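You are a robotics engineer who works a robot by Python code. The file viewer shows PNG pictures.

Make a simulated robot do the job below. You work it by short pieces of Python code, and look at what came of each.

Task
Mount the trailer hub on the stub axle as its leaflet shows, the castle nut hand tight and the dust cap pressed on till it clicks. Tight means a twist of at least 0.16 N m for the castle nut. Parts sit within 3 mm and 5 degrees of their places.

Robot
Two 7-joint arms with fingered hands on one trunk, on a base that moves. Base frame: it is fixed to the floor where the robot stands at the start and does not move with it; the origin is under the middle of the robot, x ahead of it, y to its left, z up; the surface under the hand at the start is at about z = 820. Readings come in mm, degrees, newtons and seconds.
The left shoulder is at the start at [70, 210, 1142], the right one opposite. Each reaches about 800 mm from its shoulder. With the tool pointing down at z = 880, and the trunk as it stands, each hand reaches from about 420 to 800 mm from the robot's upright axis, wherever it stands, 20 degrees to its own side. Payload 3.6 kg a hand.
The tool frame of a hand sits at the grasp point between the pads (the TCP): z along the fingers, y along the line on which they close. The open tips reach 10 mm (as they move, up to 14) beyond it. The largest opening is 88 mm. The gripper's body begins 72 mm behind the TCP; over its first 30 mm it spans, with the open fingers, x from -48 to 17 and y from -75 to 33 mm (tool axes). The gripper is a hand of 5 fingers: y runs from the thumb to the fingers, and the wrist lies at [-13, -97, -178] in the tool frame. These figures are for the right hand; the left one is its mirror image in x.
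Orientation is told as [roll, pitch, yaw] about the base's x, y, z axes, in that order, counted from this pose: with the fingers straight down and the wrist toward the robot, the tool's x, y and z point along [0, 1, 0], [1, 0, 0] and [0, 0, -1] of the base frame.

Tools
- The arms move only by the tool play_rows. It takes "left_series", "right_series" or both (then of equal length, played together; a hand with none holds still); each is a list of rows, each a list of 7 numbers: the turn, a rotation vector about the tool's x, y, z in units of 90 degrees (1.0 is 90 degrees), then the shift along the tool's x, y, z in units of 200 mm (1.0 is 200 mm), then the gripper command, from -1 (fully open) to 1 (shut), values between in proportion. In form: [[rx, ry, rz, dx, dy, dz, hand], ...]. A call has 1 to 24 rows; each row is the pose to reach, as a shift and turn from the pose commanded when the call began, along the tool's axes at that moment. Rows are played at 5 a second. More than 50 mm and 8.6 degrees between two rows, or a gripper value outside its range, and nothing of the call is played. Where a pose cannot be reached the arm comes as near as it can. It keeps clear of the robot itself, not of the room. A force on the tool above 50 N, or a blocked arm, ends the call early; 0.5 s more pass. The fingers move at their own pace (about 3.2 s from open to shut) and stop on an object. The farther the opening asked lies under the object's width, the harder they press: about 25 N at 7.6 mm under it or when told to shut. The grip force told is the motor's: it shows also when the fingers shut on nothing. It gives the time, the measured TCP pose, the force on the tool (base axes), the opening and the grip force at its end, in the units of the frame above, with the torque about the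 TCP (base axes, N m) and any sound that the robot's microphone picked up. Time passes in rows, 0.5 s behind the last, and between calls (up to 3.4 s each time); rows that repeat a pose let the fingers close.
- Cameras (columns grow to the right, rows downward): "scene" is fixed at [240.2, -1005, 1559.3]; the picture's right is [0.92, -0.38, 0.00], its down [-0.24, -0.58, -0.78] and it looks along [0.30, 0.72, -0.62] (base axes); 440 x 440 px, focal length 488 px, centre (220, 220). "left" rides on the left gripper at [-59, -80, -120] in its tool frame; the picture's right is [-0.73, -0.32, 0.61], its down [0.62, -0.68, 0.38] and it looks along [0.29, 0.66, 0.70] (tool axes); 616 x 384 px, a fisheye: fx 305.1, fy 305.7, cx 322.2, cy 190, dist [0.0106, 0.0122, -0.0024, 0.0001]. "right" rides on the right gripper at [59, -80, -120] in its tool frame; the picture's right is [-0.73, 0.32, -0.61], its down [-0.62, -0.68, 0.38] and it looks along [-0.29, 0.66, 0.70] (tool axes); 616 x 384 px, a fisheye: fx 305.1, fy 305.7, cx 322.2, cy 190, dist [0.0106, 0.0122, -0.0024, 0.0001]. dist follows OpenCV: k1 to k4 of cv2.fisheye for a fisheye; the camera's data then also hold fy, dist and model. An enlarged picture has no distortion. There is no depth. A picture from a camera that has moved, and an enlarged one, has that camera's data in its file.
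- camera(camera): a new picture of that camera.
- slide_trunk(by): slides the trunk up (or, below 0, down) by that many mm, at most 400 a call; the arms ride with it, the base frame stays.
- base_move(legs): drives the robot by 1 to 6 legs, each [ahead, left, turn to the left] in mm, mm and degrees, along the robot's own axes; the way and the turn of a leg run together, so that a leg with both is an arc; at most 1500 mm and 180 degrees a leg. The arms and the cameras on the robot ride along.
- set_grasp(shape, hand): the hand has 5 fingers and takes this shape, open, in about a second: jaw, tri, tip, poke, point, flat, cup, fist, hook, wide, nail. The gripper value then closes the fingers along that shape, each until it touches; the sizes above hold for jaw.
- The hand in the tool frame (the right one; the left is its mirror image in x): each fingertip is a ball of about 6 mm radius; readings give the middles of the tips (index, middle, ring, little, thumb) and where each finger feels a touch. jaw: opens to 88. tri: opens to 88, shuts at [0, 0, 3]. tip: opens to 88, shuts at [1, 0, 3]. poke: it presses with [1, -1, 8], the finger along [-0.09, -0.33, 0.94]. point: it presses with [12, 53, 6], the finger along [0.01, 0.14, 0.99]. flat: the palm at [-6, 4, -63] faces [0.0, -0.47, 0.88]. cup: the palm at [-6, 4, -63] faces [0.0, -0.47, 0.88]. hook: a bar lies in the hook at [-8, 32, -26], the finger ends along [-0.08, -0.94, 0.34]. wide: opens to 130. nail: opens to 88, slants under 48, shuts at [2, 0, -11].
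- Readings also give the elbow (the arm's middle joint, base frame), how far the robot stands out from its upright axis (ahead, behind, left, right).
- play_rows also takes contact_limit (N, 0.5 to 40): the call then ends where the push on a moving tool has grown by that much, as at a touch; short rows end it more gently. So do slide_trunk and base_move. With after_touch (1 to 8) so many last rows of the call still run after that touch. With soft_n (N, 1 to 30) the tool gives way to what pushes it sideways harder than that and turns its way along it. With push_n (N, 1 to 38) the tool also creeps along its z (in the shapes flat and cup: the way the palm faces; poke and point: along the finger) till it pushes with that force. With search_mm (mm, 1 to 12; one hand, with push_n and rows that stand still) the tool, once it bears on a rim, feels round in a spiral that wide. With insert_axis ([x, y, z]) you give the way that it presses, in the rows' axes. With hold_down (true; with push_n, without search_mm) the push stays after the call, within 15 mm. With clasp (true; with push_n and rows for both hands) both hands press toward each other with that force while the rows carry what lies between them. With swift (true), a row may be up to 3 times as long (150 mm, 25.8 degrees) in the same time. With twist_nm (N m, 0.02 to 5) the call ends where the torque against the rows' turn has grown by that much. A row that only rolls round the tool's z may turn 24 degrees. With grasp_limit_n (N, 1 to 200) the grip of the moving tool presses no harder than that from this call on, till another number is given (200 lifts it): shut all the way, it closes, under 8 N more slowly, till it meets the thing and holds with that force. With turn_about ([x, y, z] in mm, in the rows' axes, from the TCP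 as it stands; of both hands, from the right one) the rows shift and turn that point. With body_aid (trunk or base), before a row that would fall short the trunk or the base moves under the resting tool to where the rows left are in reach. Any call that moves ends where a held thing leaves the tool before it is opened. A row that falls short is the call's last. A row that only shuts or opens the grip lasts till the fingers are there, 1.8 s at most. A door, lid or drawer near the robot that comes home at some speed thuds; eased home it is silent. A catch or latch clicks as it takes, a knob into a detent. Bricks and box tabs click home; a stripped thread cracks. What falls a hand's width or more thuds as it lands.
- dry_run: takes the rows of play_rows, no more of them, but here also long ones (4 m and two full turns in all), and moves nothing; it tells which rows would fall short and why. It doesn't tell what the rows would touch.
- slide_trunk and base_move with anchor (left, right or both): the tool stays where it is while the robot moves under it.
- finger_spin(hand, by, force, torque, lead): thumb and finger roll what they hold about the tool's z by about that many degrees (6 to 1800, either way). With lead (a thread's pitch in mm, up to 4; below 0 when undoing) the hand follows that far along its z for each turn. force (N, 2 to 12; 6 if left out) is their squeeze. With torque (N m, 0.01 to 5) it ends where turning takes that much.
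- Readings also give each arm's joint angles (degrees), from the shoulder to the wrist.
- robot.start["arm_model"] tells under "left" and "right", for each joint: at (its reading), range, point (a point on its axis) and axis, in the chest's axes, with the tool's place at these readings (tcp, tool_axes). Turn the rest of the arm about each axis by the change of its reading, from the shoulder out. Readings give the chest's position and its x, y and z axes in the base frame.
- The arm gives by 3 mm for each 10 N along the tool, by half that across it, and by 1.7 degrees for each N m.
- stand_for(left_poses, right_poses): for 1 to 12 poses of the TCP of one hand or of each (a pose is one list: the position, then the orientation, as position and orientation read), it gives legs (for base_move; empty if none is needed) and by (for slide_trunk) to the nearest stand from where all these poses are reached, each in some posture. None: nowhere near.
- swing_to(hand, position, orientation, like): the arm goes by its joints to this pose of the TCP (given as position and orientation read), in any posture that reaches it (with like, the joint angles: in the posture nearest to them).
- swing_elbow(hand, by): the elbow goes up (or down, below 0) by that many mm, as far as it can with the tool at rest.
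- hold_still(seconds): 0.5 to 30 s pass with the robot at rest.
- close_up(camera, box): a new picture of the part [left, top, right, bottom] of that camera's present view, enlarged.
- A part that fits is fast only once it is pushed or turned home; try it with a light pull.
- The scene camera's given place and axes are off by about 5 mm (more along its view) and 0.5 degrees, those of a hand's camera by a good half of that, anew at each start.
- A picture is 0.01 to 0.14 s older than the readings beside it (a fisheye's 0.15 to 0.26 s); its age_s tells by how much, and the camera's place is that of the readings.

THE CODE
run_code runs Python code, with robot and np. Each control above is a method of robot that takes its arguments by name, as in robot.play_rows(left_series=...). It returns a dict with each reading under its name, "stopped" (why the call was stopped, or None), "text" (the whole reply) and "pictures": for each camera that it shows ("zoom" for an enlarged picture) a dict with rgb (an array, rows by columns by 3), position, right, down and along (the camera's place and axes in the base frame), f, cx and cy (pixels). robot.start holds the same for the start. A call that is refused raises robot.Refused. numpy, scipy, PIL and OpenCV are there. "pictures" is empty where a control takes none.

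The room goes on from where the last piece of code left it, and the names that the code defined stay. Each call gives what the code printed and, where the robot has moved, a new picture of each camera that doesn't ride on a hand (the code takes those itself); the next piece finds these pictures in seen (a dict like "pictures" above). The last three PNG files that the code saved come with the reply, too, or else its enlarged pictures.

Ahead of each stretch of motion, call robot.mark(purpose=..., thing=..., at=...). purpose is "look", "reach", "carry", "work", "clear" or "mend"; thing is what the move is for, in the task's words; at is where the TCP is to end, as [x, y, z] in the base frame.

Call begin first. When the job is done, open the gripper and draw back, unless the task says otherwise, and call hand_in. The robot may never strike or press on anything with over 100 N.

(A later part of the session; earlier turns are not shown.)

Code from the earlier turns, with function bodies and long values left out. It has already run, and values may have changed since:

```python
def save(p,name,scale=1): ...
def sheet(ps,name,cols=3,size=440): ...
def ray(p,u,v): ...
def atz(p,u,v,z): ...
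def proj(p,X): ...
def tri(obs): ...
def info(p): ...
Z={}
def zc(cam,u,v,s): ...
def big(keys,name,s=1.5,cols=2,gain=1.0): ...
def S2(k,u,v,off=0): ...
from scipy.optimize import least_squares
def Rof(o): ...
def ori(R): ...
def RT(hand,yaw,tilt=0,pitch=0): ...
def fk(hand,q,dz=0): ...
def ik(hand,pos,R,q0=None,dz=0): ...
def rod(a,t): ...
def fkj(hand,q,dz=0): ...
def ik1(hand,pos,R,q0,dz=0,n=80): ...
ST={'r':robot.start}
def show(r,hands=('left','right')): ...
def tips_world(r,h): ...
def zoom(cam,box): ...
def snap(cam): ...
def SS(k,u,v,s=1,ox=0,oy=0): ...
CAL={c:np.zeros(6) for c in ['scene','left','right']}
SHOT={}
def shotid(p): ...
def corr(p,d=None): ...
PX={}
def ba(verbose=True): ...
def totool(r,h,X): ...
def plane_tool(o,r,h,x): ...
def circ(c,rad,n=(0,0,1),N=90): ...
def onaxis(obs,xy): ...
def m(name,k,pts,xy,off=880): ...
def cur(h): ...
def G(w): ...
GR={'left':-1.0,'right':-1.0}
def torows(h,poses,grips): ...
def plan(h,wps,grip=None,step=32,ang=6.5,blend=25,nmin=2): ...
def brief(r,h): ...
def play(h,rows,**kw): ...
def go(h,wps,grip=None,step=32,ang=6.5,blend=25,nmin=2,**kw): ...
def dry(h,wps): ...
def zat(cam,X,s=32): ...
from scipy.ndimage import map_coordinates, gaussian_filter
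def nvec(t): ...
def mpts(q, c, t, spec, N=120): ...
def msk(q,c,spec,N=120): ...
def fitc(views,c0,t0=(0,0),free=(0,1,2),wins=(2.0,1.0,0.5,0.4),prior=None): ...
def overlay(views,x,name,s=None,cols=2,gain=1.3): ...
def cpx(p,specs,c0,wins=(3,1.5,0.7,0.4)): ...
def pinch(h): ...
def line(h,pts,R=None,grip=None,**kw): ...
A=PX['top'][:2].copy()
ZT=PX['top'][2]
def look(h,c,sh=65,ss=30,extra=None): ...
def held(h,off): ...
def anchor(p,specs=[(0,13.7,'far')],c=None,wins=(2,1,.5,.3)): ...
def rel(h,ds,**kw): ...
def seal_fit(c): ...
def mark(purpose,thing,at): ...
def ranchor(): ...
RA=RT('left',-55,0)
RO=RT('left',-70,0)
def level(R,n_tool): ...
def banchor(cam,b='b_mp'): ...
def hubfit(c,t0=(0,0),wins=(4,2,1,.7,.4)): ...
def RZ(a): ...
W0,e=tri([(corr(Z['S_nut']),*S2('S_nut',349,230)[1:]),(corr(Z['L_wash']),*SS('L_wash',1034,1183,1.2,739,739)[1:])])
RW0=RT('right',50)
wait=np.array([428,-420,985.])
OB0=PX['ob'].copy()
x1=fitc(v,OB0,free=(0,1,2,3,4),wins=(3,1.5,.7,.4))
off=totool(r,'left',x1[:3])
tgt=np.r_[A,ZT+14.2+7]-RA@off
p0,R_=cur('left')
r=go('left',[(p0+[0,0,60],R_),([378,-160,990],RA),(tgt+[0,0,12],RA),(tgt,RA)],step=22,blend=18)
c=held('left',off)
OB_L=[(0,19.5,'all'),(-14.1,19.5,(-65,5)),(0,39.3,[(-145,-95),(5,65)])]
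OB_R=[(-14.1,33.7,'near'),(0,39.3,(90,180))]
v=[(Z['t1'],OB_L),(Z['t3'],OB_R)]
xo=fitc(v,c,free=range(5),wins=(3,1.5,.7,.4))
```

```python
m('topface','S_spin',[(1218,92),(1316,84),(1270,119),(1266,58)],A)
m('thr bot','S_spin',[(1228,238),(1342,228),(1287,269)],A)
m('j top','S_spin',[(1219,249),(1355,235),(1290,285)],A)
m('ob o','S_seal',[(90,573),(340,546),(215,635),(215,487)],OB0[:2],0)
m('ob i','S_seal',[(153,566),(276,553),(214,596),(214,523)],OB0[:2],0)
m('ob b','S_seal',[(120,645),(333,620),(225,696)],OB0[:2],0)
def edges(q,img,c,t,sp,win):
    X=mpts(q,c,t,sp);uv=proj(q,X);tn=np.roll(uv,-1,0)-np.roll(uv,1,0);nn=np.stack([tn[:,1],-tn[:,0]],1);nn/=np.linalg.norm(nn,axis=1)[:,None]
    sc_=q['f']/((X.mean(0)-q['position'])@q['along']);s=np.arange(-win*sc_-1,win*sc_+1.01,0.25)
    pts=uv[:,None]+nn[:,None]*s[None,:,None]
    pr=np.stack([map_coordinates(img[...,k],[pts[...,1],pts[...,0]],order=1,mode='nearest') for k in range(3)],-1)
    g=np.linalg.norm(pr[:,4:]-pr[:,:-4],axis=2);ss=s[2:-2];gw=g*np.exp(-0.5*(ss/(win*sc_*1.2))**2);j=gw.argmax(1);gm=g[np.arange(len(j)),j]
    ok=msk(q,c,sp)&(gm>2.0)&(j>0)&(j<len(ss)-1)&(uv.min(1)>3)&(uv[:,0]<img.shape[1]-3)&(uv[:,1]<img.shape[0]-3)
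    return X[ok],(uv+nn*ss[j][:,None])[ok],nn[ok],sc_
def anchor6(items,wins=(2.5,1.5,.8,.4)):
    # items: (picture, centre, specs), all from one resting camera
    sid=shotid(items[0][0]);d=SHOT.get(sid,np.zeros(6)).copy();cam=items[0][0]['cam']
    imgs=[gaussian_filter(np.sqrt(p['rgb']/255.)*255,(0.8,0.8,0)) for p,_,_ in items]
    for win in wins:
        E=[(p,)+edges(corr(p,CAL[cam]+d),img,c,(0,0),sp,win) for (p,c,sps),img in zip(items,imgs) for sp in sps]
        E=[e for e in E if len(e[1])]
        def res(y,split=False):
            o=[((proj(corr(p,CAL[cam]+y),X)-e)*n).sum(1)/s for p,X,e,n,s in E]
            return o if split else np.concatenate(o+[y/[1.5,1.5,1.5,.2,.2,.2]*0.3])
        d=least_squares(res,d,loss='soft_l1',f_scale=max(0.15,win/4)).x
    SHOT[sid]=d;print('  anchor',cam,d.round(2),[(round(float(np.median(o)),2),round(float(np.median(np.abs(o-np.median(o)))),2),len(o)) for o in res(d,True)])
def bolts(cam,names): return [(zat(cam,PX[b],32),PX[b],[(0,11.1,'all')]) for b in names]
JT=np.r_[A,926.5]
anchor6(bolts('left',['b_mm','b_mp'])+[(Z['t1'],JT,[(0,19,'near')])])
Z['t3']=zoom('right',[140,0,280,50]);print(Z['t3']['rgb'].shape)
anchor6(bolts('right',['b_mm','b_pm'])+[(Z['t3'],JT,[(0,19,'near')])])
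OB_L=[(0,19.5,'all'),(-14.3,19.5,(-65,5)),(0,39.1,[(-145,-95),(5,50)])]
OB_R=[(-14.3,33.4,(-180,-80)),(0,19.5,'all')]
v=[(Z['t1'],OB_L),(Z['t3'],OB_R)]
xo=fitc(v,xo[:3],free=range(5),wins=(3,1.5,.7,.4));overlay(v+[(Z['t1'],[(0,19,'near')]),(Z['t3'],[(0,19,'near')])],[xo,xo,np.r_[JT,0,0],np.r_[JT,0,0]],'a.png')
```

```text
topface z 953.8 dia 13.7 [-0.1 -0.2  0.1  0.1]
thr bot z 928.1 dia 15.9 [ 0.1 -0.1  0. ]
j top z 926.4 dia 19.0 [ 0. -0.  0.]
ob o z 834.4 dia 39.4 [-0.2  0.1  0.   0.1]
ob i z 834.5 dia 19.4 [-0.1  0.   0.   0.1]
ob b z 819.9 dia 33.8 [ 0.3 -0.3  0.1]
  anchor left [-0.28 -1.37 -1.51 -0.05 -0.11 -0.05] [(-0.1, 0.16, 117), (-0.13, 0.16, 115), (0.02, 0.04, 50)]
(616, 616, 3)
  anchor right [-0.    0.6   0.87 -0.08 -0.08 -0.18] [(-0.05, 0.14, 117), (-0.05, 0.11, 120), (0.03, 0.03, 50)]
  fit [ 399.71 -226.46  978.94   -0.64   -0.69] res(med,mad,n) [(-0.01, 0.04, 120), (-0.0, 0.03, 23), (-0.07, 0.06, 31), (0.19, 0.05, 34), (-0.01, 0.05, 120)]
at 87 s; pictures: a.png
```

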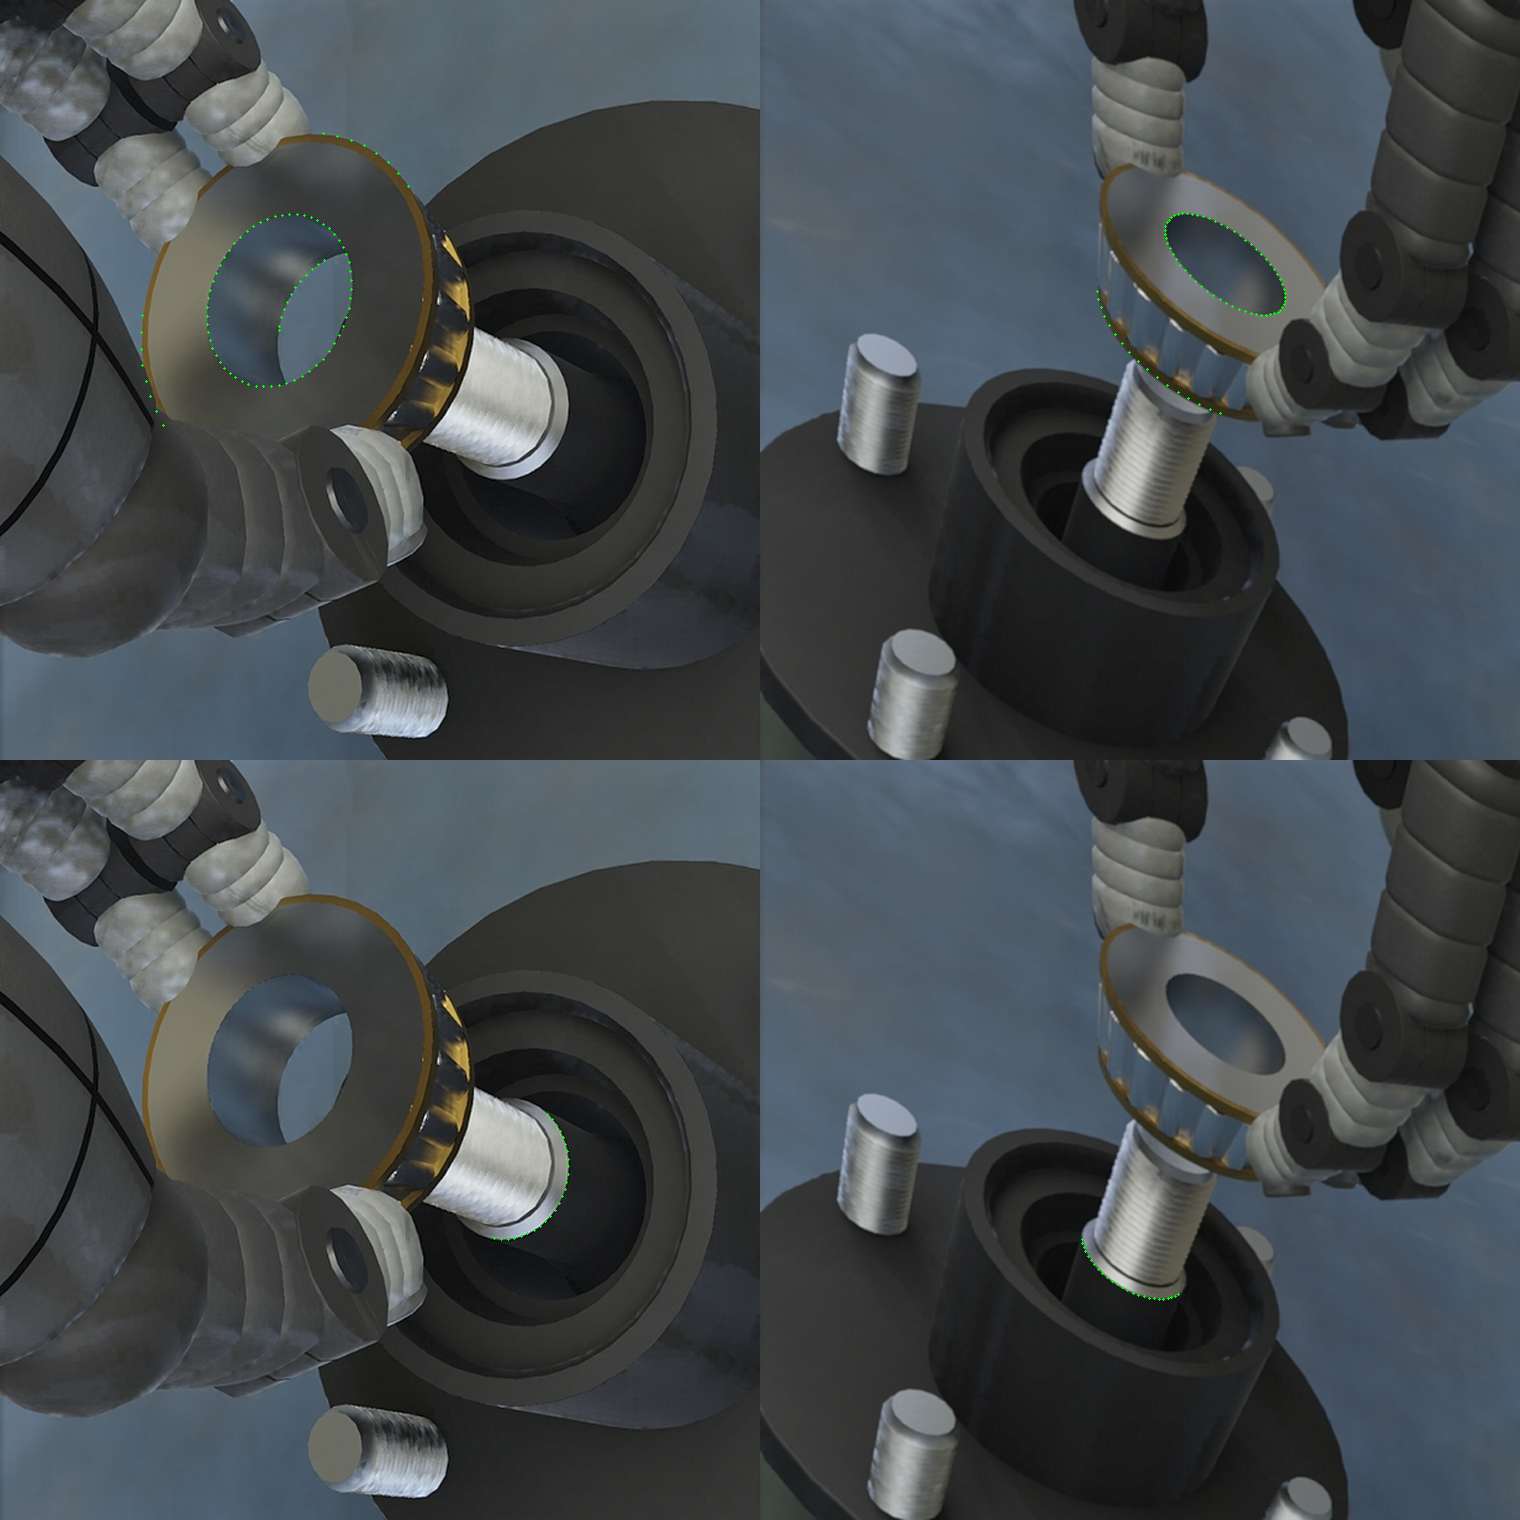

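```python
d=A-(xo[:3]-10*nvec(xo[3:]))[:2]
r=rel('left',[np.r_[d,-z] for z in [3,7,10,13,17,22,27,30.5,32.5]],contact_limit=3)
TOP=np.r_[A,ZT]
def obfit(c,t0=(0,0)):
    Z['t1']=zat('left',c+[0,0,3],75);Z['t3']=zoom('right',[145,0,255,80])
    anchor6(bolts('left',['b_mm','b_mp'])+[(Z['t1'],TOP,[(0,13.7,'far')])])
    anchor6(bolts('right',['b_mm','b_pm'])+[(Z['t3'],TOP,[(0,13.7,'all')])])
    v=[(Z['t1'],[(0,19.5,(60,250)),(0,39.1,[(-145,-95),(5,50)])]),(Z['t3'],[(-14.3,33.6,(-180,-80)),(0,19.5,'near')])]
    x=fitc(v,c,t0,free=range(5),wins=(2,1.,.6,.4));overlay(v,x,'a.png',gain=1.5);print('off',(x[:2]-A).round(2));return x
xo=obfit(np.r_[A,xo[2]-32.5])
```

```text
t 89.5 stop: None | pos [399.6, -224.0, 946.1] ori [-0.4, -0.1, -55.3] F [0.5, -0.2, -0.6] T [-0.01, 0.0, -0.02] open 29.5 gf 10.4
   tips [[-7.1, 20.7, 4.2], [7.3, 19.4, 3.8], [21.1, -4.5, -55.0], [30.9, -4.8, -58.7], [-0.1, -23.4, 3.1]] q [88.8, -4.5, -92.2, 95.2, 60.5, -62.4, 52.0] chest [3.6, -3.7, 1141.7]
    left_touch : [[-6.7, 18.7, 3.1], [5.2, 15.9, 3.3], None, None, [-1.3, -18.7, 1.9]]
    left joints allow a turn about the tool's z of : [90.0, -50.0]
  anchor left [-0.82 -2.4  -0.78 -0.19  0.08 -0.01] [(-0.1, 0.15, 117), (-0.13, 0.17, 114), (-0.01, 0.03, 50)]
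  anchor right [-0.36  0.92  1.33 -0.01  0.   -0.13] [(-0.06, 0.14, 118), (-0.05, 0.11, 120), (0.02, 0.07, 111)]
  fit [ 398.26 -225.43  946.99   -0.53  -10.99] res(med,mad,n) [(-0.01, 0.08, 55), (-0.07, 0.21, 28), (-0.04, 0.1, 34), (0.03, 0.08, 50)]
off [-0.58 -0.34]
at 90 s; pictures: scene, a.png
```

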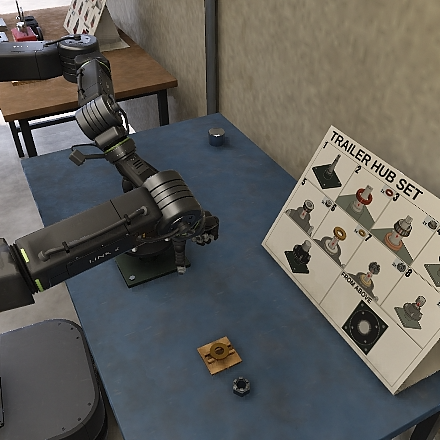

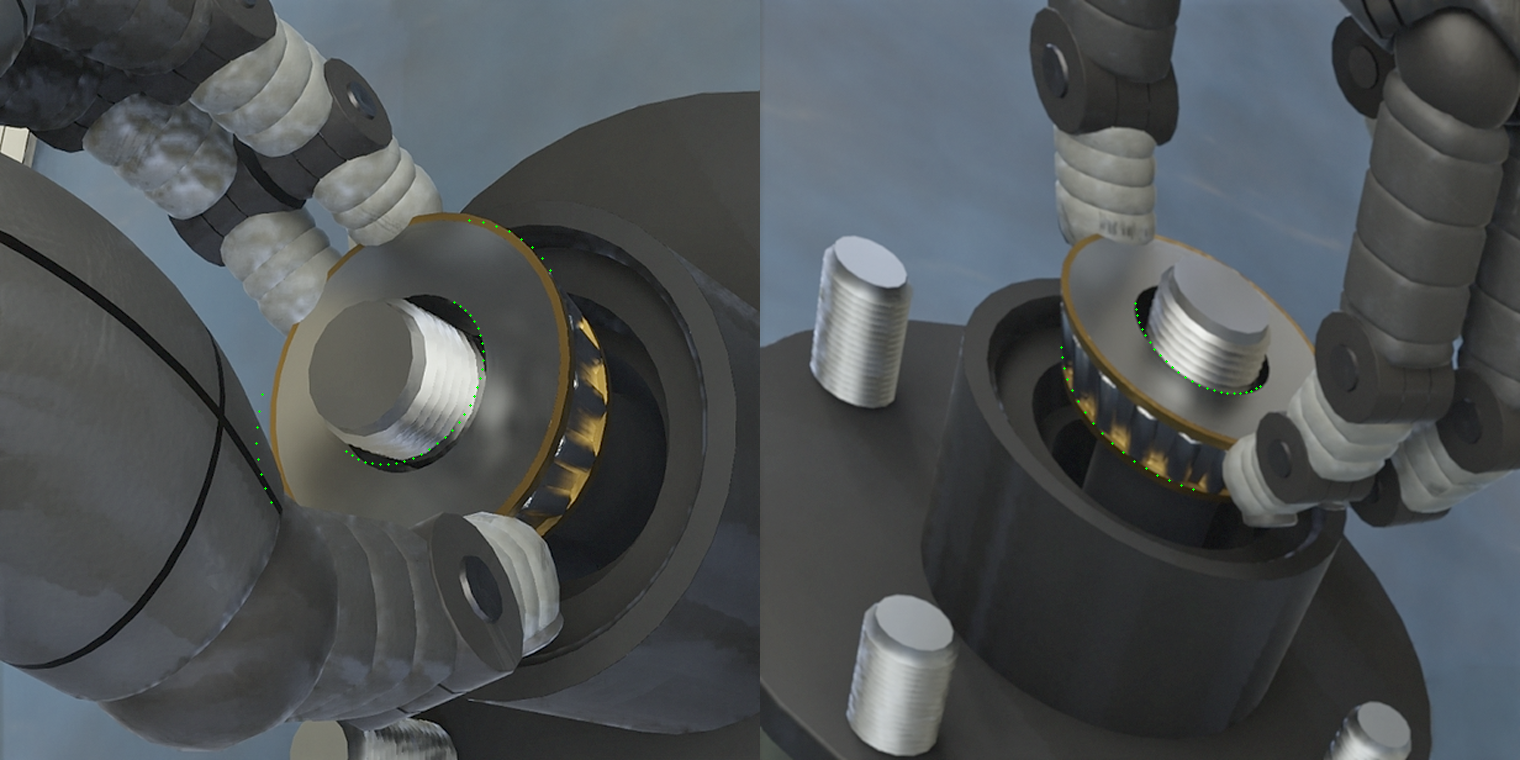

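```python
v=[(Z['t1'],[(0,39.1,[(-145,-95),(5,50)]),(0,37.4,(130,250)),(-14.3,33.6,(160,200))]),(Z['t3'],[(-14.3,33.6,(-170,-80)),(0,37.4,(-190,-80)),(0,39.1,(20,90))])]
xo=fitc(v,np.r_[A,946.5],(-.6,-.7),free=range(3),wins=(1.0,.6,.4));xo=fitc(v,xo[:3],xo[3:],free=range(5),wins=(.5,.4,.3));overlay(v,xo,'a.png',gain=1.5);print((xo[:2]-A).round(2))
```

```text
fit [ 398.9  -225.44  945.45   -0.6    -0.7 ] res(med,mad,n) [(-0.02, 0.09, 28), (-0.04, 0.03, 40), (-0.38, 0.03, 11), (0.16, 0.09, 22), (-0.01, 0.11, 37), (-0.03, 0.08, 22)]
  fit [ 398.87 -225.43  945.22    0.32   -1.79] res(med,mad,n) [(0.02, 0.03, 30), (-0.02, 0.03, 39), (-0.26, 0.07, 7), (0.01, 0.06, 27), (0.05, 0.1, 36), (0.02, 0.01, 22)]
[ 0.02 -0.34]
at 90 s; pictures: a.png
```

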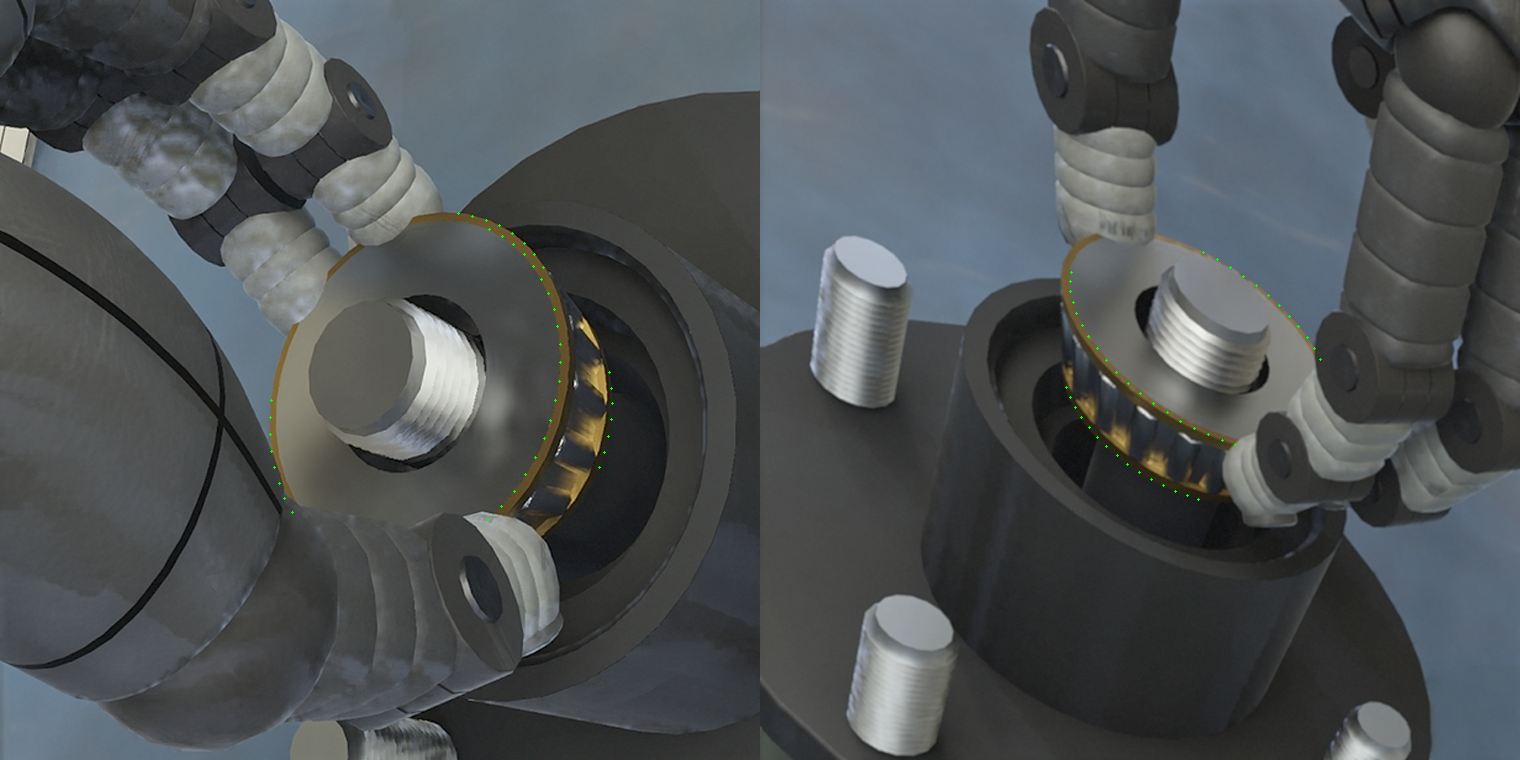

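```python
r=rel('left',[[0,0.1,-z] for z in [1.5,3,4.5,6,7.3,8.5,9.5,10.3]],contact_limit=4)
def obfit(c,t0=(0,0),w=(1.2,.8,.5,.4)):
    Z['t1']=zat('left',c+[0,0,8],75);Z['t3']=zoom('right',[145,0,255,90])
    anchor6(bolts('left',['b_mm','b_mp'])+[(Z['t1'],TOP,[(0,13.7,(-110,-10))])])
    anchor6(bolts('right',['b_mm','b_pm'])+[(Z['t3'],TOP,[(0,13.7,'all')])])
    v=[(Z['t1'],[(0,39.1,[(-145,-95)]),(0,37.4,(130,250))]),(Z['t3'],[(0,37.4,(-210,-80))])]
    x=fitc(v,c,t0,free=range(3),wins=w);overlay(v,x,'a.png',gain=1.5);print('off',(x[:2]-A).round(2));return x
xo=obfit(np.r_[A,945.4+r['left_position'][2]-946.1])
```

```text
t 91.5 stop: None | pos [399.9, -224.0, 935.4] ori [-0.4, -0.1, -55.3] F [0.4, -1.4, 1.2] T [-0.05, -0.02, 0.03] open 29.5 gf 10.4
   tips [[-7.1, 20.7, 4.2], [7.3, 19.4, 3.8], [21.1, -4.5, -55.0], [30.9, -4.8, -58.7], [-0.1, -23.4, 3.1]] q [87.8, -4.4, -93.0, 95.0, 59.2, -61.8, 52.3] chest [3.3, -3.8, 1141.7]
    left_touch : [[-7.7, 18.6, 4.0], [7.5, 16.7, 3.4], None, None, [-0.7, -19.0, 1.6]]
    left joints allow a turn about the tool's z of : [90.0, -50.0]
  anchor left [-1.11 -1.86  0.74 -0.22  0.08  0.03] [(-0.09, 0.15, 115), (-0.15, 0.15, 113), (-0.02, 0.03, 33)]
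  anchor right [-0.04  1.58  1.26  0.08 -0.04 -0.06] [(-0.06, 0.14, 117), (-0.05, 0.11, 120), (-0.04, 0.03, 120)]
  fit [ 398.89 -224.77  935.04    0.      0.  ] res(med,mad,n) [(-0.09, 0.12, 16), (0.01, 0.06, 33), (-0.0, 0.05, 41)]
off [0.04 0.32]
at 91 s; pictures: scene, a.png
```

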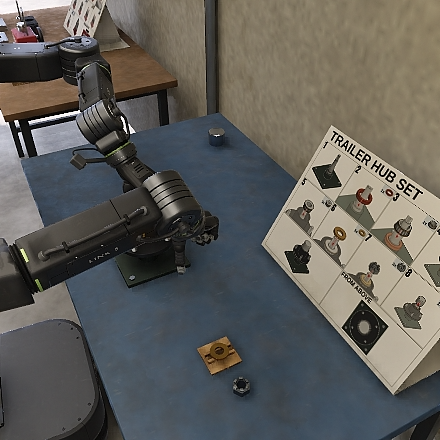

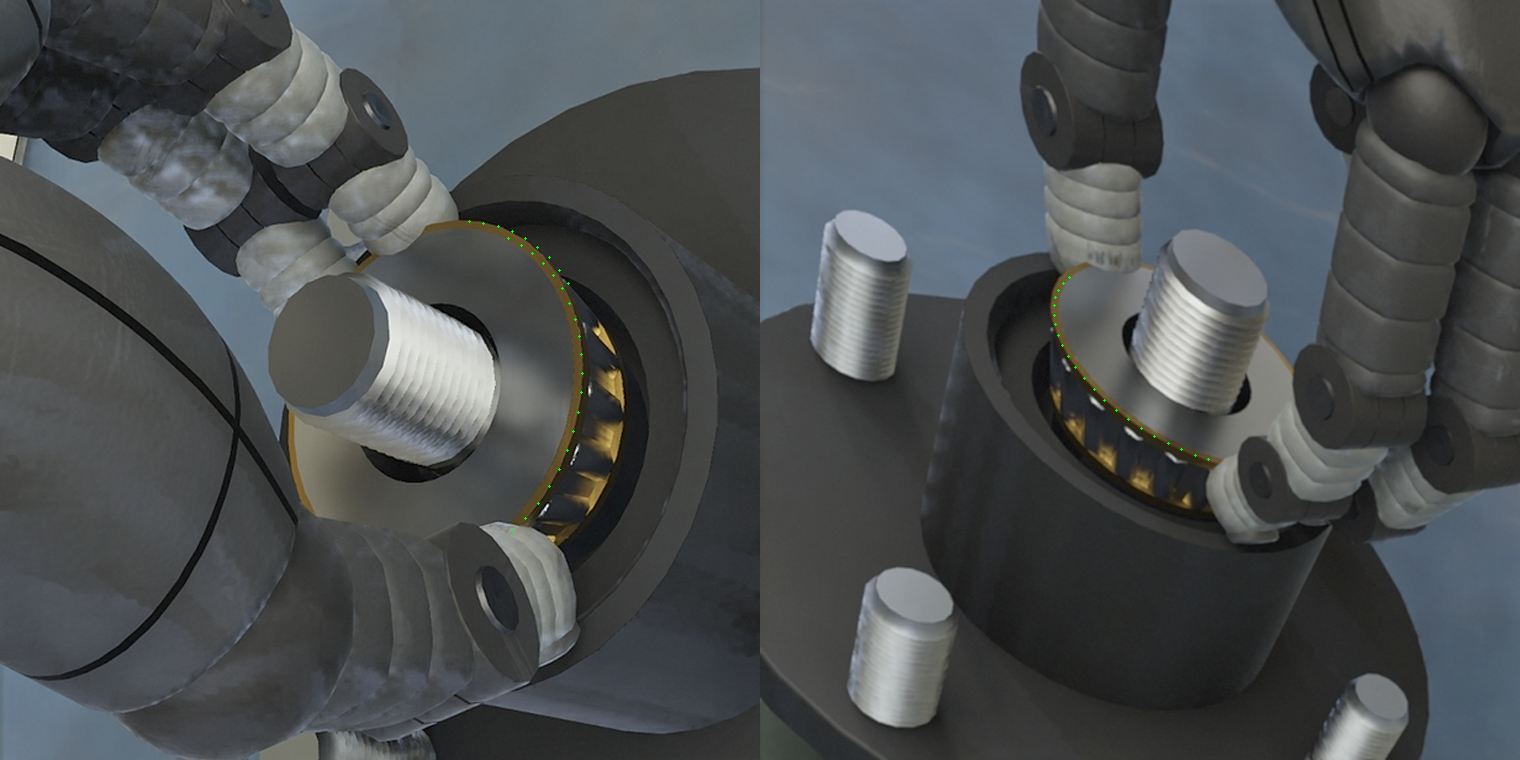

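```python
p0,R_=cur('left');mark('clear','outer bearing',p0+[0,0,45])
r=rel('left',[[0,0,0.7],[0,0,1.5]],grip=G(58))
xo=obfit(np.r_[A,928.5],w=(2.5,1.2,.8,.5,.4))
```

```text
t 93.6 stop: None | pos [399.2, -223.8, 936.8] ori [-0.4, -0.1, -55.3] F [0.6, 0.0, -0.5] T [-0.01, 0.0, 0.0] open 58.6 gf 0.0
   tips [[-6.5, 34.7, 2.9], [7.2, 35.6, 3.0], [21.2, -6.2, -47.2], [31.0, -7.0, -52.0], [-0.1, -36.5, 3.0]] q [87.9, -4.4, -92.9, 95.3, 59.3, -62.0, 52.4] chest [3.4, -3.6, 1141.7]
    left joints allow a turn about the tool's z of : [90.0, -50.0]
  anchor left [-0.67 -0.98  1.25 -0.19  0.06 -0.06] [(-0.09, 0.16, 117), (-0.14, 0.16, 114), (-0.02, 0.03, 33)]
  anchor right [-0.25  1.78  1.23  0.06 -0.   -0.04] [(-0.04, 0.14, 117), (-0.05, 0.14, 120), (-0.06, 0.04, 120)]
  fit [ 398.11 -224.96  928.28    0.      0.  ] res(med,mad,n) [(-0.28, 0.17, 9), (-0.01, 0.11, 39), (0.05, 0.09, 44)]
off [-0.73  0.13]
at 94 s; pictures: scene, a.png
```

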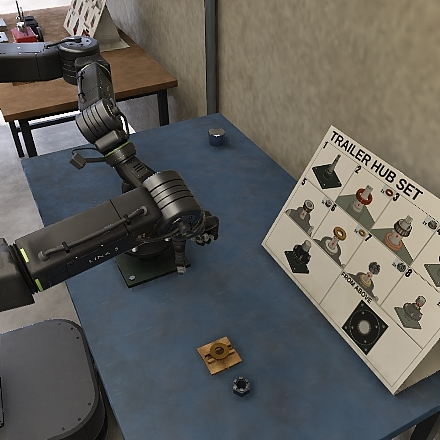

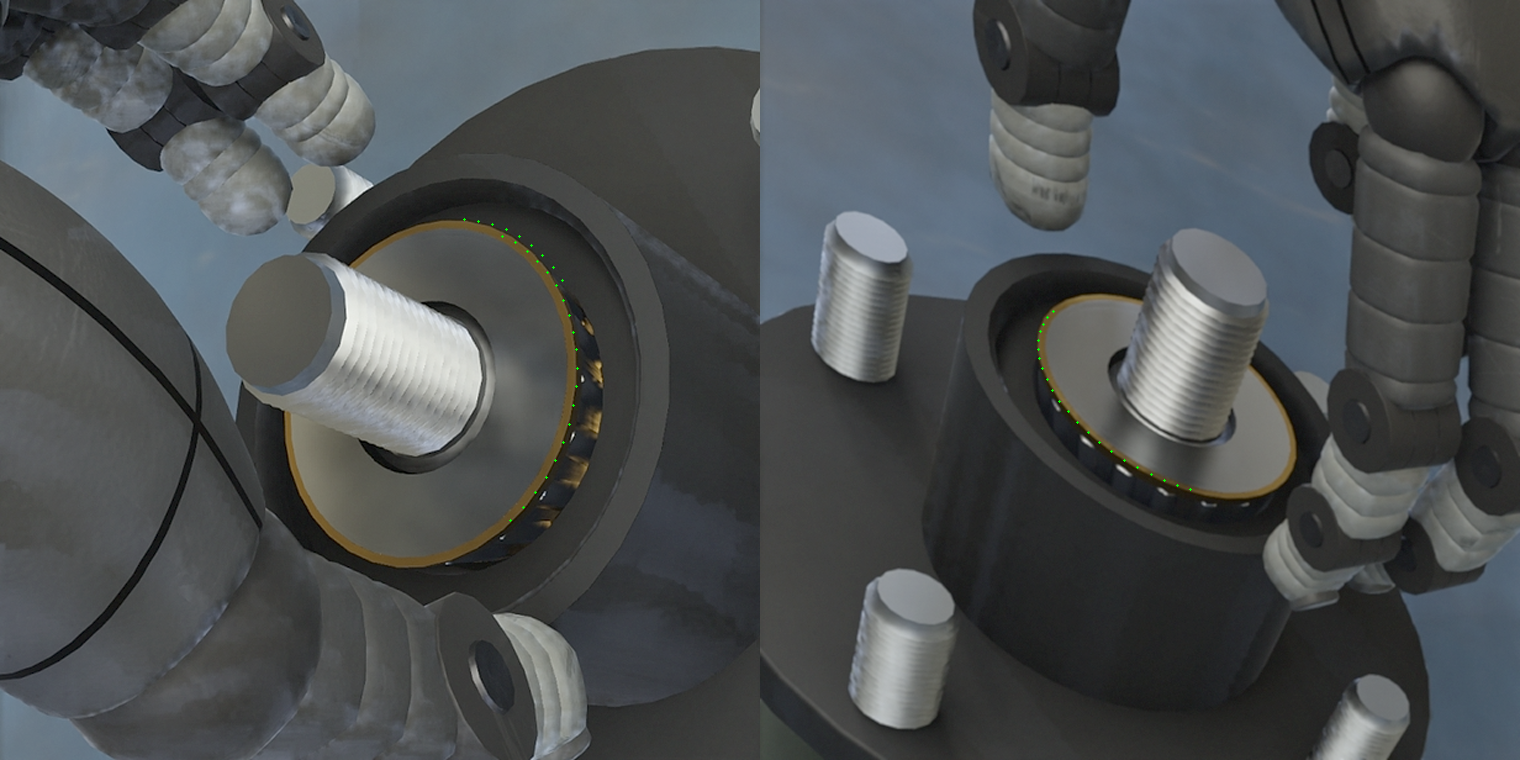

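```python
p0,R_=cur('left');waitL=np.array([465,-45,990.])
mark('clear','outer bearing',waitL)
r=go('left',[(p0+[0,0,55],R_),(waitL,RT('left',-65))],step=28,blend=15)
RW=RT('right',85);W0=np.array([442.6,-523.2,836.7])
mark('reach','washer',W0+[0,0,1])
r=go('right',[(W0+[0,0,60],RW),(W0+[0,0,25],RW)],grip=G(46),step=28,blend=15)
Z['t1']=zat('right',W0,70);Z['t2']=zat('scene',W0+[0,0,10],36)
WS=[(0,33.6,'far'),(0,17,'near'),(-4.3,33.6,'near')]
v=[(Z['t1'],WS),(Z['t2'],WS)]
x1=fitc(v[:1],W0,free=(0,1),wins=(4,2,1,.7,.4));x1b=fitc(v[:1],x1[:3],free=(0,1,2));overlay(v,[x1,np.r_[W0,0,0]],'a.png');print(tips_world(r,'right').round(1),(proj(corr(Z['t2']),tips_world(r,'right'))*760/440+[760,0]).round())
save(snap('left'),'b.png',2)
```

```text
t 96.2 stop: None | pos [462.6, -43.7, 991.5] ori [0.1, 0.0, -64.8] F [-0.8, 0.0, 0.9] T [0.0, -0.01, 0.01] open 58.6 gf 0.0
   tips [[-6.5, 34.7, 2.9], [7.2, 35.6, 3.0], [21.2, -6.2, -47.2], [31.0, -7.0, -52.0], [-0.1, -36.5, 3.0]] q [90.7, 28.4, -85.0, 108.9, 81.2, -59.3, 18.4] chest [1.9, -0.3, 1139.9]
    left joints allow a turn about the tool's z of : [80.0, -120.0]
t 100.9 stop: None | pos [442.8, -523.4, 879.5] ori [-0.3, 0.3, 85.0] F [0.3, -0.1, 0.0] T [0.03, -0.01, -0.04] open 45.8 gf 0.0
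   tips [[6.6, 28.9, 4.7], [-7.5, 29.8, 3.8], [-20.6, -6.5, -46.3], [-30.7, -8.0, -51.6], [-0.8, -29.0, 3.1]] q [108.3, 68.7, -141.0, 54.6, 151.9, -81.4, -117.7] chest [1.8, -1.4, 1140.4]
    right hand out of reach, approached as far as the arm can : row 8 (row 8: joint 1, 5, 6 at its end (1 is at the shoulder); short by 9.0 mm and 0.0 degrees)
    right joints allow a turn about the tool's z of : [170.0, 0.0]
  fit [ 441.67 -521.98  836.7     0.      0.  ] res(med,mad,n) [(0.04, 0.04, 50), (-0.03, 0.04, 49), (0.07, 0.02, 50)]
  fit [ 441.46 -522.25  837.3     0.      0.  ] res(med,mad,n) [(-0.01, 0.02, 50), (-0.07, 0.04, 49), (0.01, 0.04, 49)]
[[ 438.8 -494.1  874.6]
 [ 452.9 -494.4  875.6]
 [ 462.5 -531.4  925.9]
 [ 472.4 -533.8  931.3]
 [ 441.1 -552.4  876.6]] [[1054.  153.]
 [1133.  124.]
 [1280.   70.]
 [1344.   39.]
 [1205.  411.]]
at 101 s; pictures: scene, a.png, b.png
```

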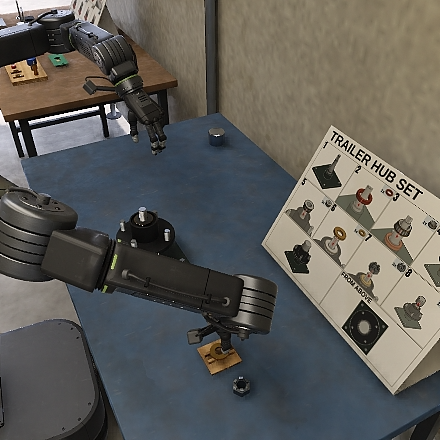

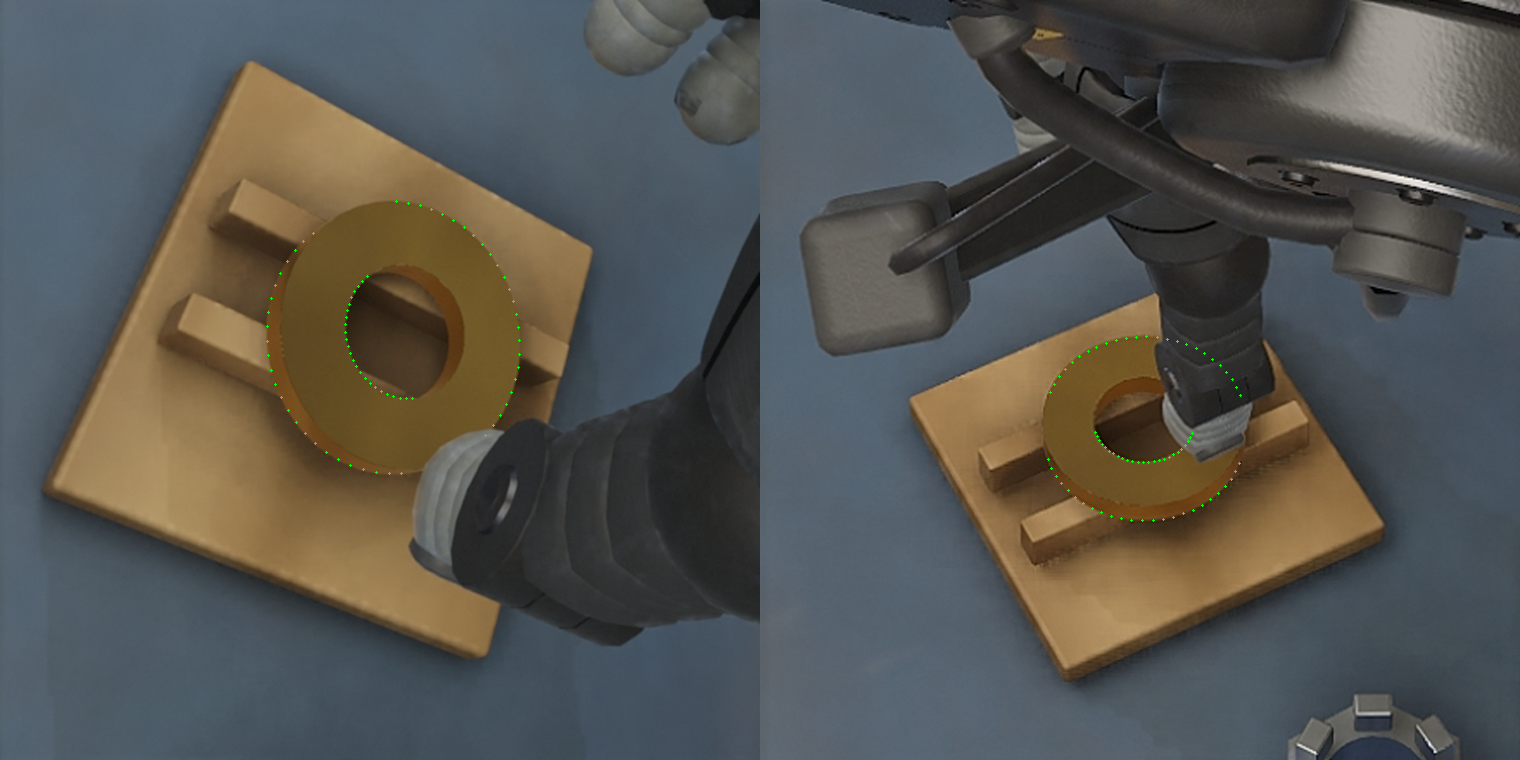

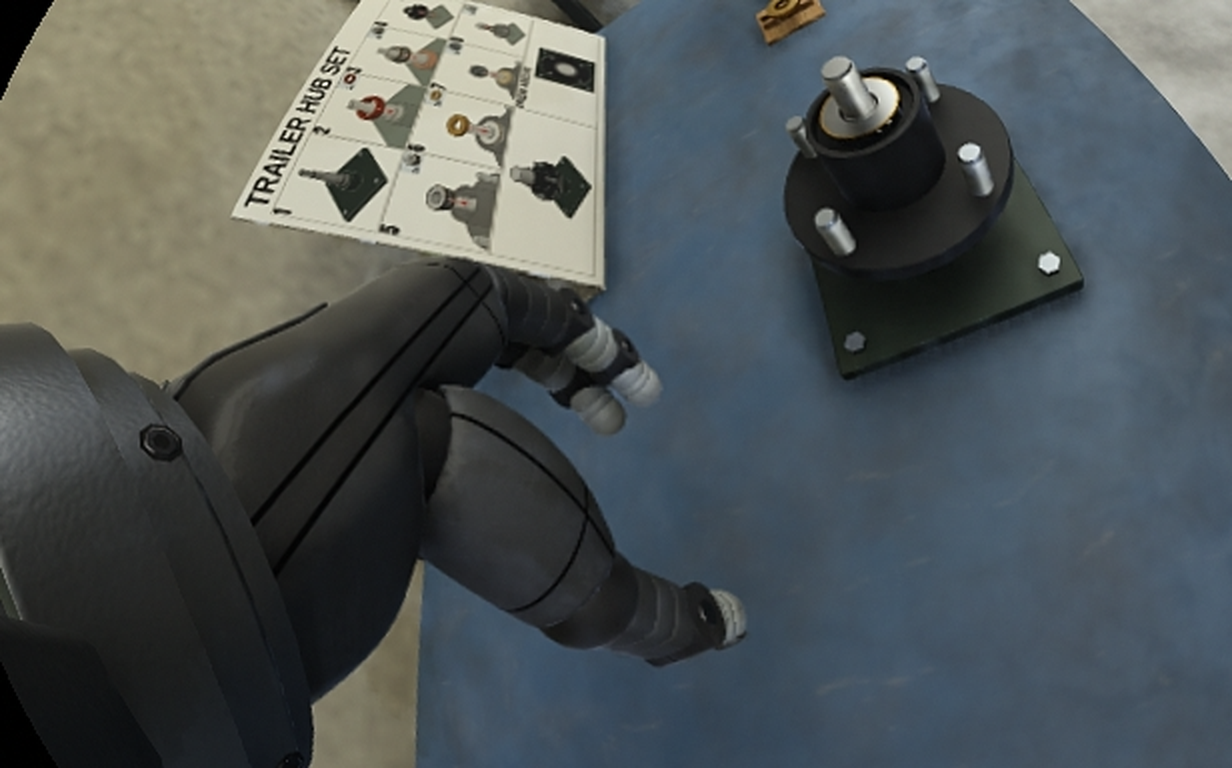

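```python
print(robot.dry_run(right_series=[[0,0,0,0,0,0,GR['right']]])['text'])
Wc=np.r_[x1b[:2],837.0]
for y in [85,80,76,72]:
    print(y);dry('right',[(Wc+[0,0,32],RT('right',(y+85)/2)),(Wc+[0,0,20],RT('right',y)),(Wc+[0,0,10],RT('right',y)),(Wc+[0,0,0],RT('right',y))])
    q,e,mg,el=ik1('right',Wc,RT('right',y),ST['r']['right_joint angles']);print(q.round(),round(e,1),round(mg,1))
```

```text
every row is in reach
right fingertips at the last pose, as now bent (base frame): [[438.0, -494.0, 876.0], [452.0, -495.0, 877.0], [462.0, -531.0, 926.0], [472.0, -533.0, 931.0], [440.0, -552.0, 877.0]]
85
every row is in reach
right fingertips at the last pose, as now bent (base frame): [[436.0, -493.0, 834.0], [451.0, -494.0, 835.0], [461.0, -530.0, 884.0], [471.0, -532.0, 889.0], [438.0, -551.0, 835.0]]
[  82.   70. -108.   49.  140.  -81. -116.] 10.8 0.0
80
every row is in reach
right fingertips at the last pose, as now bent (base frame): [[439.0, -492.0, 834.0], [454.0, -495.0, 835.0], [460.0, -532.0, 884.0], [470.0, -534.0, 889.0], [436.0, -551.0, 835.0]]
[  78.   72. -102.   52.  138.  -80. -111.] 0.0 0.7
76
every row is in reach
right fingertips at the last pose, as now bent (base frame): [[441.0, -492.0, 834.0], [455.0, -496.0, 835.0], [460.0, -533.0, 884.0], [469.0, -536.0, 889.0], [434.0, -550.0, 835.0]]
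[  76.   74.  -98.   55.  137.  -78. -107.] 0.0 3.2
72
every row is in reach
right fingertips at the last pose, as now bent (base frame): [[443.0, -492.0, 834.0], [457.0, -497.0, 835.0], [459.0, -534.0, 884.0], [468.0, -538.0, 889.0], [432.0, -550.0, 835.0]]
[  74.   75.  -95.   58.  136.  -75. -103.] 0.0 5.9
at 101 s; pictures: scene
```

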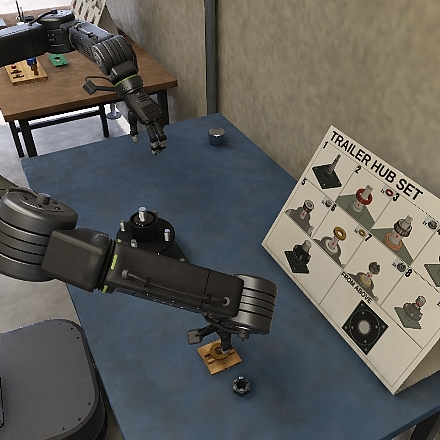

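```python
RW=RT('right',76)
ps=[(Wc+[0,0,z],RT('right',y)) for z,y in [(39,82),(33,78.5),(25,76),(18,76),(13,76),(11,76)]]
r=play('right',torows('right',ps,[GR['right']]*len(ps)))
def wfit(c):
    Z['t1']=zat('right',c,70);Z['t2']=zat('scene',c+[0,0,5],32)
    v=[(Z['t1'],WS+[(-4.3,17,'far')]),(Z['t2'],WS)]
    x1=fitc(v[:1],c,free=(0,1),wins=(3,2,1,.7,.4));x=fitc(v[:1],x1[:3],free=(0,1,2),wins=(.7,.5,.4));overlay(v,[x,np.r_[W0,0,0]],'a.png')
    print('tool',totool(ST['r'],'right',x1[:3]).round(1),totool(ST['r'],'right',x[:3]).round(1));return x1,x
x1,x1b=wfit(W0)
```

```text
t 102.8 stop: None | pos [440.0, -521.7, 848.0] ori [0.1, 0.1, 76.1] F [-0.6, -0.1, -0.3] T [-0.03, 0.01, 0.0] open 45.8 gf 0.0
   tips [[6.6, 28.9, 4.7], [-7.5, 29.8, 3.8], [-20.6, -6.5, -46.3], [-30.7, -8.0, -51.6], [-0.8, -29.0, 3.1]] q [98.8, 72.7, -129.6, 57.5, 148.5, -74.4, -110.3] chest [3.5, -2.0, 1140.6]
    right joints allow a turn about the tool's z of : [180.0, -10.0]
  fit [ 441.44 -522.4   836.7     0.      0.  ] res(med,mad,n) [(0.04, 0.03, 50), (-0.03, 0.03, 50), (0.07, 0.03, 43), (0.01, 0.03, 50)]
  fit [ 441.23 -522.58  837.09    0.      0.  ] res(med,mad,n) [(0.0, 0.03, 50), (-0.03, 0.03, 50), (0.04, 0.03, 42), (-0.03, 0.03, 50)]
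tool [-1.6 -0.3 11.3] [-1.4 -0.5 10.9]
at 103 s; pictures: scene, a.png
```

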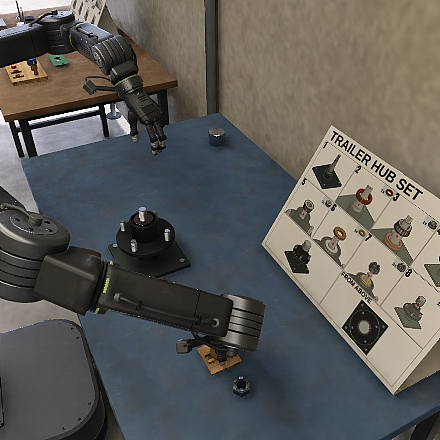

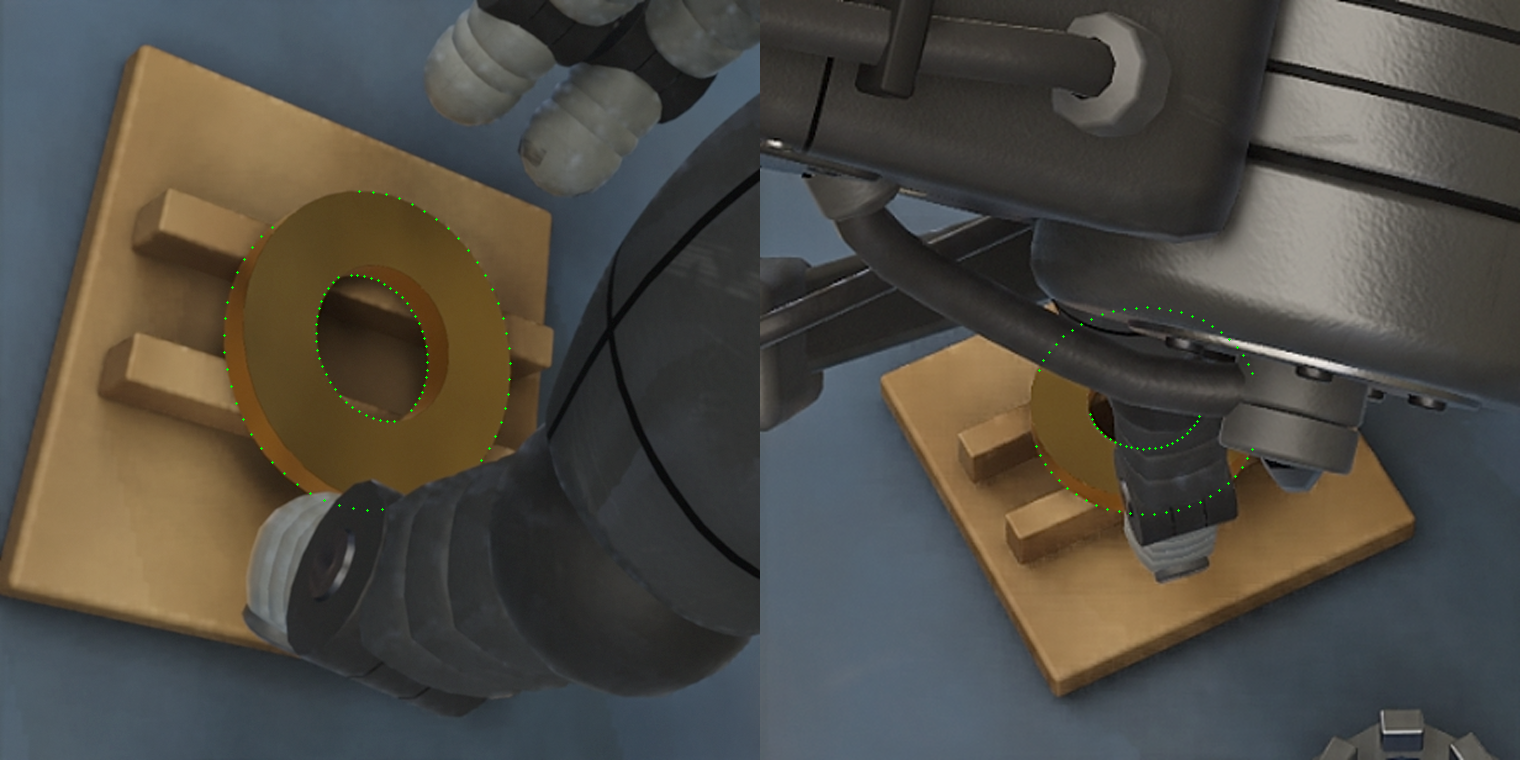

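```python
p0,R_=cur('right');dv=R_@np.array([-1.5,0.6,10.2])
r=rel('right',[dv*f for f in [0.3,0.65,0.9,1]])
x1,x1b=wfit(W0)
t=totool(r,'right',x1b[:3]);e=t-[0,-1,0.85];print(e)
if np.abs(e).max()<2.5 and not r.get('right_touch'):
    dv=cur('right')[1]@(e*0.7)
    r=rel('right',[dv]*6,grip=1.0,grasp_limit_n=8)
    x1,x1b=wfit(W0)
```

```text
t 104.0 stop: None | pos [442.4, -521.6, 837.5] ori [0.0, 0.1, 75.8] F [0.1, 0.1, -0.5] T [0.02, 0.01, 0.02] open 45.8 gf 0.0
   tips [[6.6, 28.9, 4.7], [-7.5, 29.8, 3.8], [-20.6, -6.5, -46.3], [-30.7, -8.0, -51.6], [-0.8, -29.0, 3.1]] q [94.1, 72.3, -125.2, 56.1, 148.0, -74.2, -110.7] chest [4.3, -1.8, 1139.9]
    right joints allow a turn about the tool's z of : [60.0, -10.0]
  fit [ 442.32 -521.79  836.7     0.      0.  ] res(med,mad,n) [(-0.02, 0.05, 50), (-0.02, 0.05, 50), (-0.01, 0.03, 46), (-0.0, 0.03, 50)]
  fit [ 442.38 -521.74  836.58    0.      0.  ] res(med,mad,n) [(-0.01, 0.03, 50), (-0.01, 0.03, 50), (0.02, 0.03, 46), (-0.01, 0.03, 50)]
tool [ 0.  -0.2  0.8] [-0.  -0.1  0.9]
[-0.01816361  0.86500894  0.06690515]
t 106.8 stop: None | pos [442.5, -522.3, 837.6] ori [0.0, 0.1, 75.9] F [0.5, 0.0, 0.2] T [-0.01, 0.02, 0.0] open 26.5 gf 7.9
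   tips [[7.7, 19.0, 3.5], [-7.7, 18.0, 2.4], [-21.1, -4.0, -54.6], [-30.9, -5.0, -59.1], [0.1, -21.7, 3.2]] q [94.0, 72.2, -125.1, 56.1, 148.1, -74.1, -110.7] chest [4.3, -1.9, 1139.9]
    left_mean force : [-0.18, -0.13, 0.05]
    right_mean force : [0.07, 0.04, 0.01]
    right_touch : [[6.1, 15.9, 3.0], [-5.7, 15.4, 3.0], None, None, [0.0, -16.4, 3.3]]
    right joints allow a turn about the tool's z of : [60.0, -10.0]
  fit [ 443.87 -521.17  836.7     0.      0.  ] res(med,mad,n) [(0.11, 0.1, 41), (0.04, 0.03, 50), (0.14, 0.03, 35), (0.12, 0.02, 50)]
  fit [ 443.02 -521.96  838.23    0.      0.  ] res(med,mad,n) [(-0.01, 0.07, 41), (-0.01, 0.04, 50), (0.02, 0.03, 36), (0.02, 0.03, 50)]
tool [-1.1  1.4  0.9] [-0.4  0.5 -0.6]
at 107 s; pictures: scene, a.png
```

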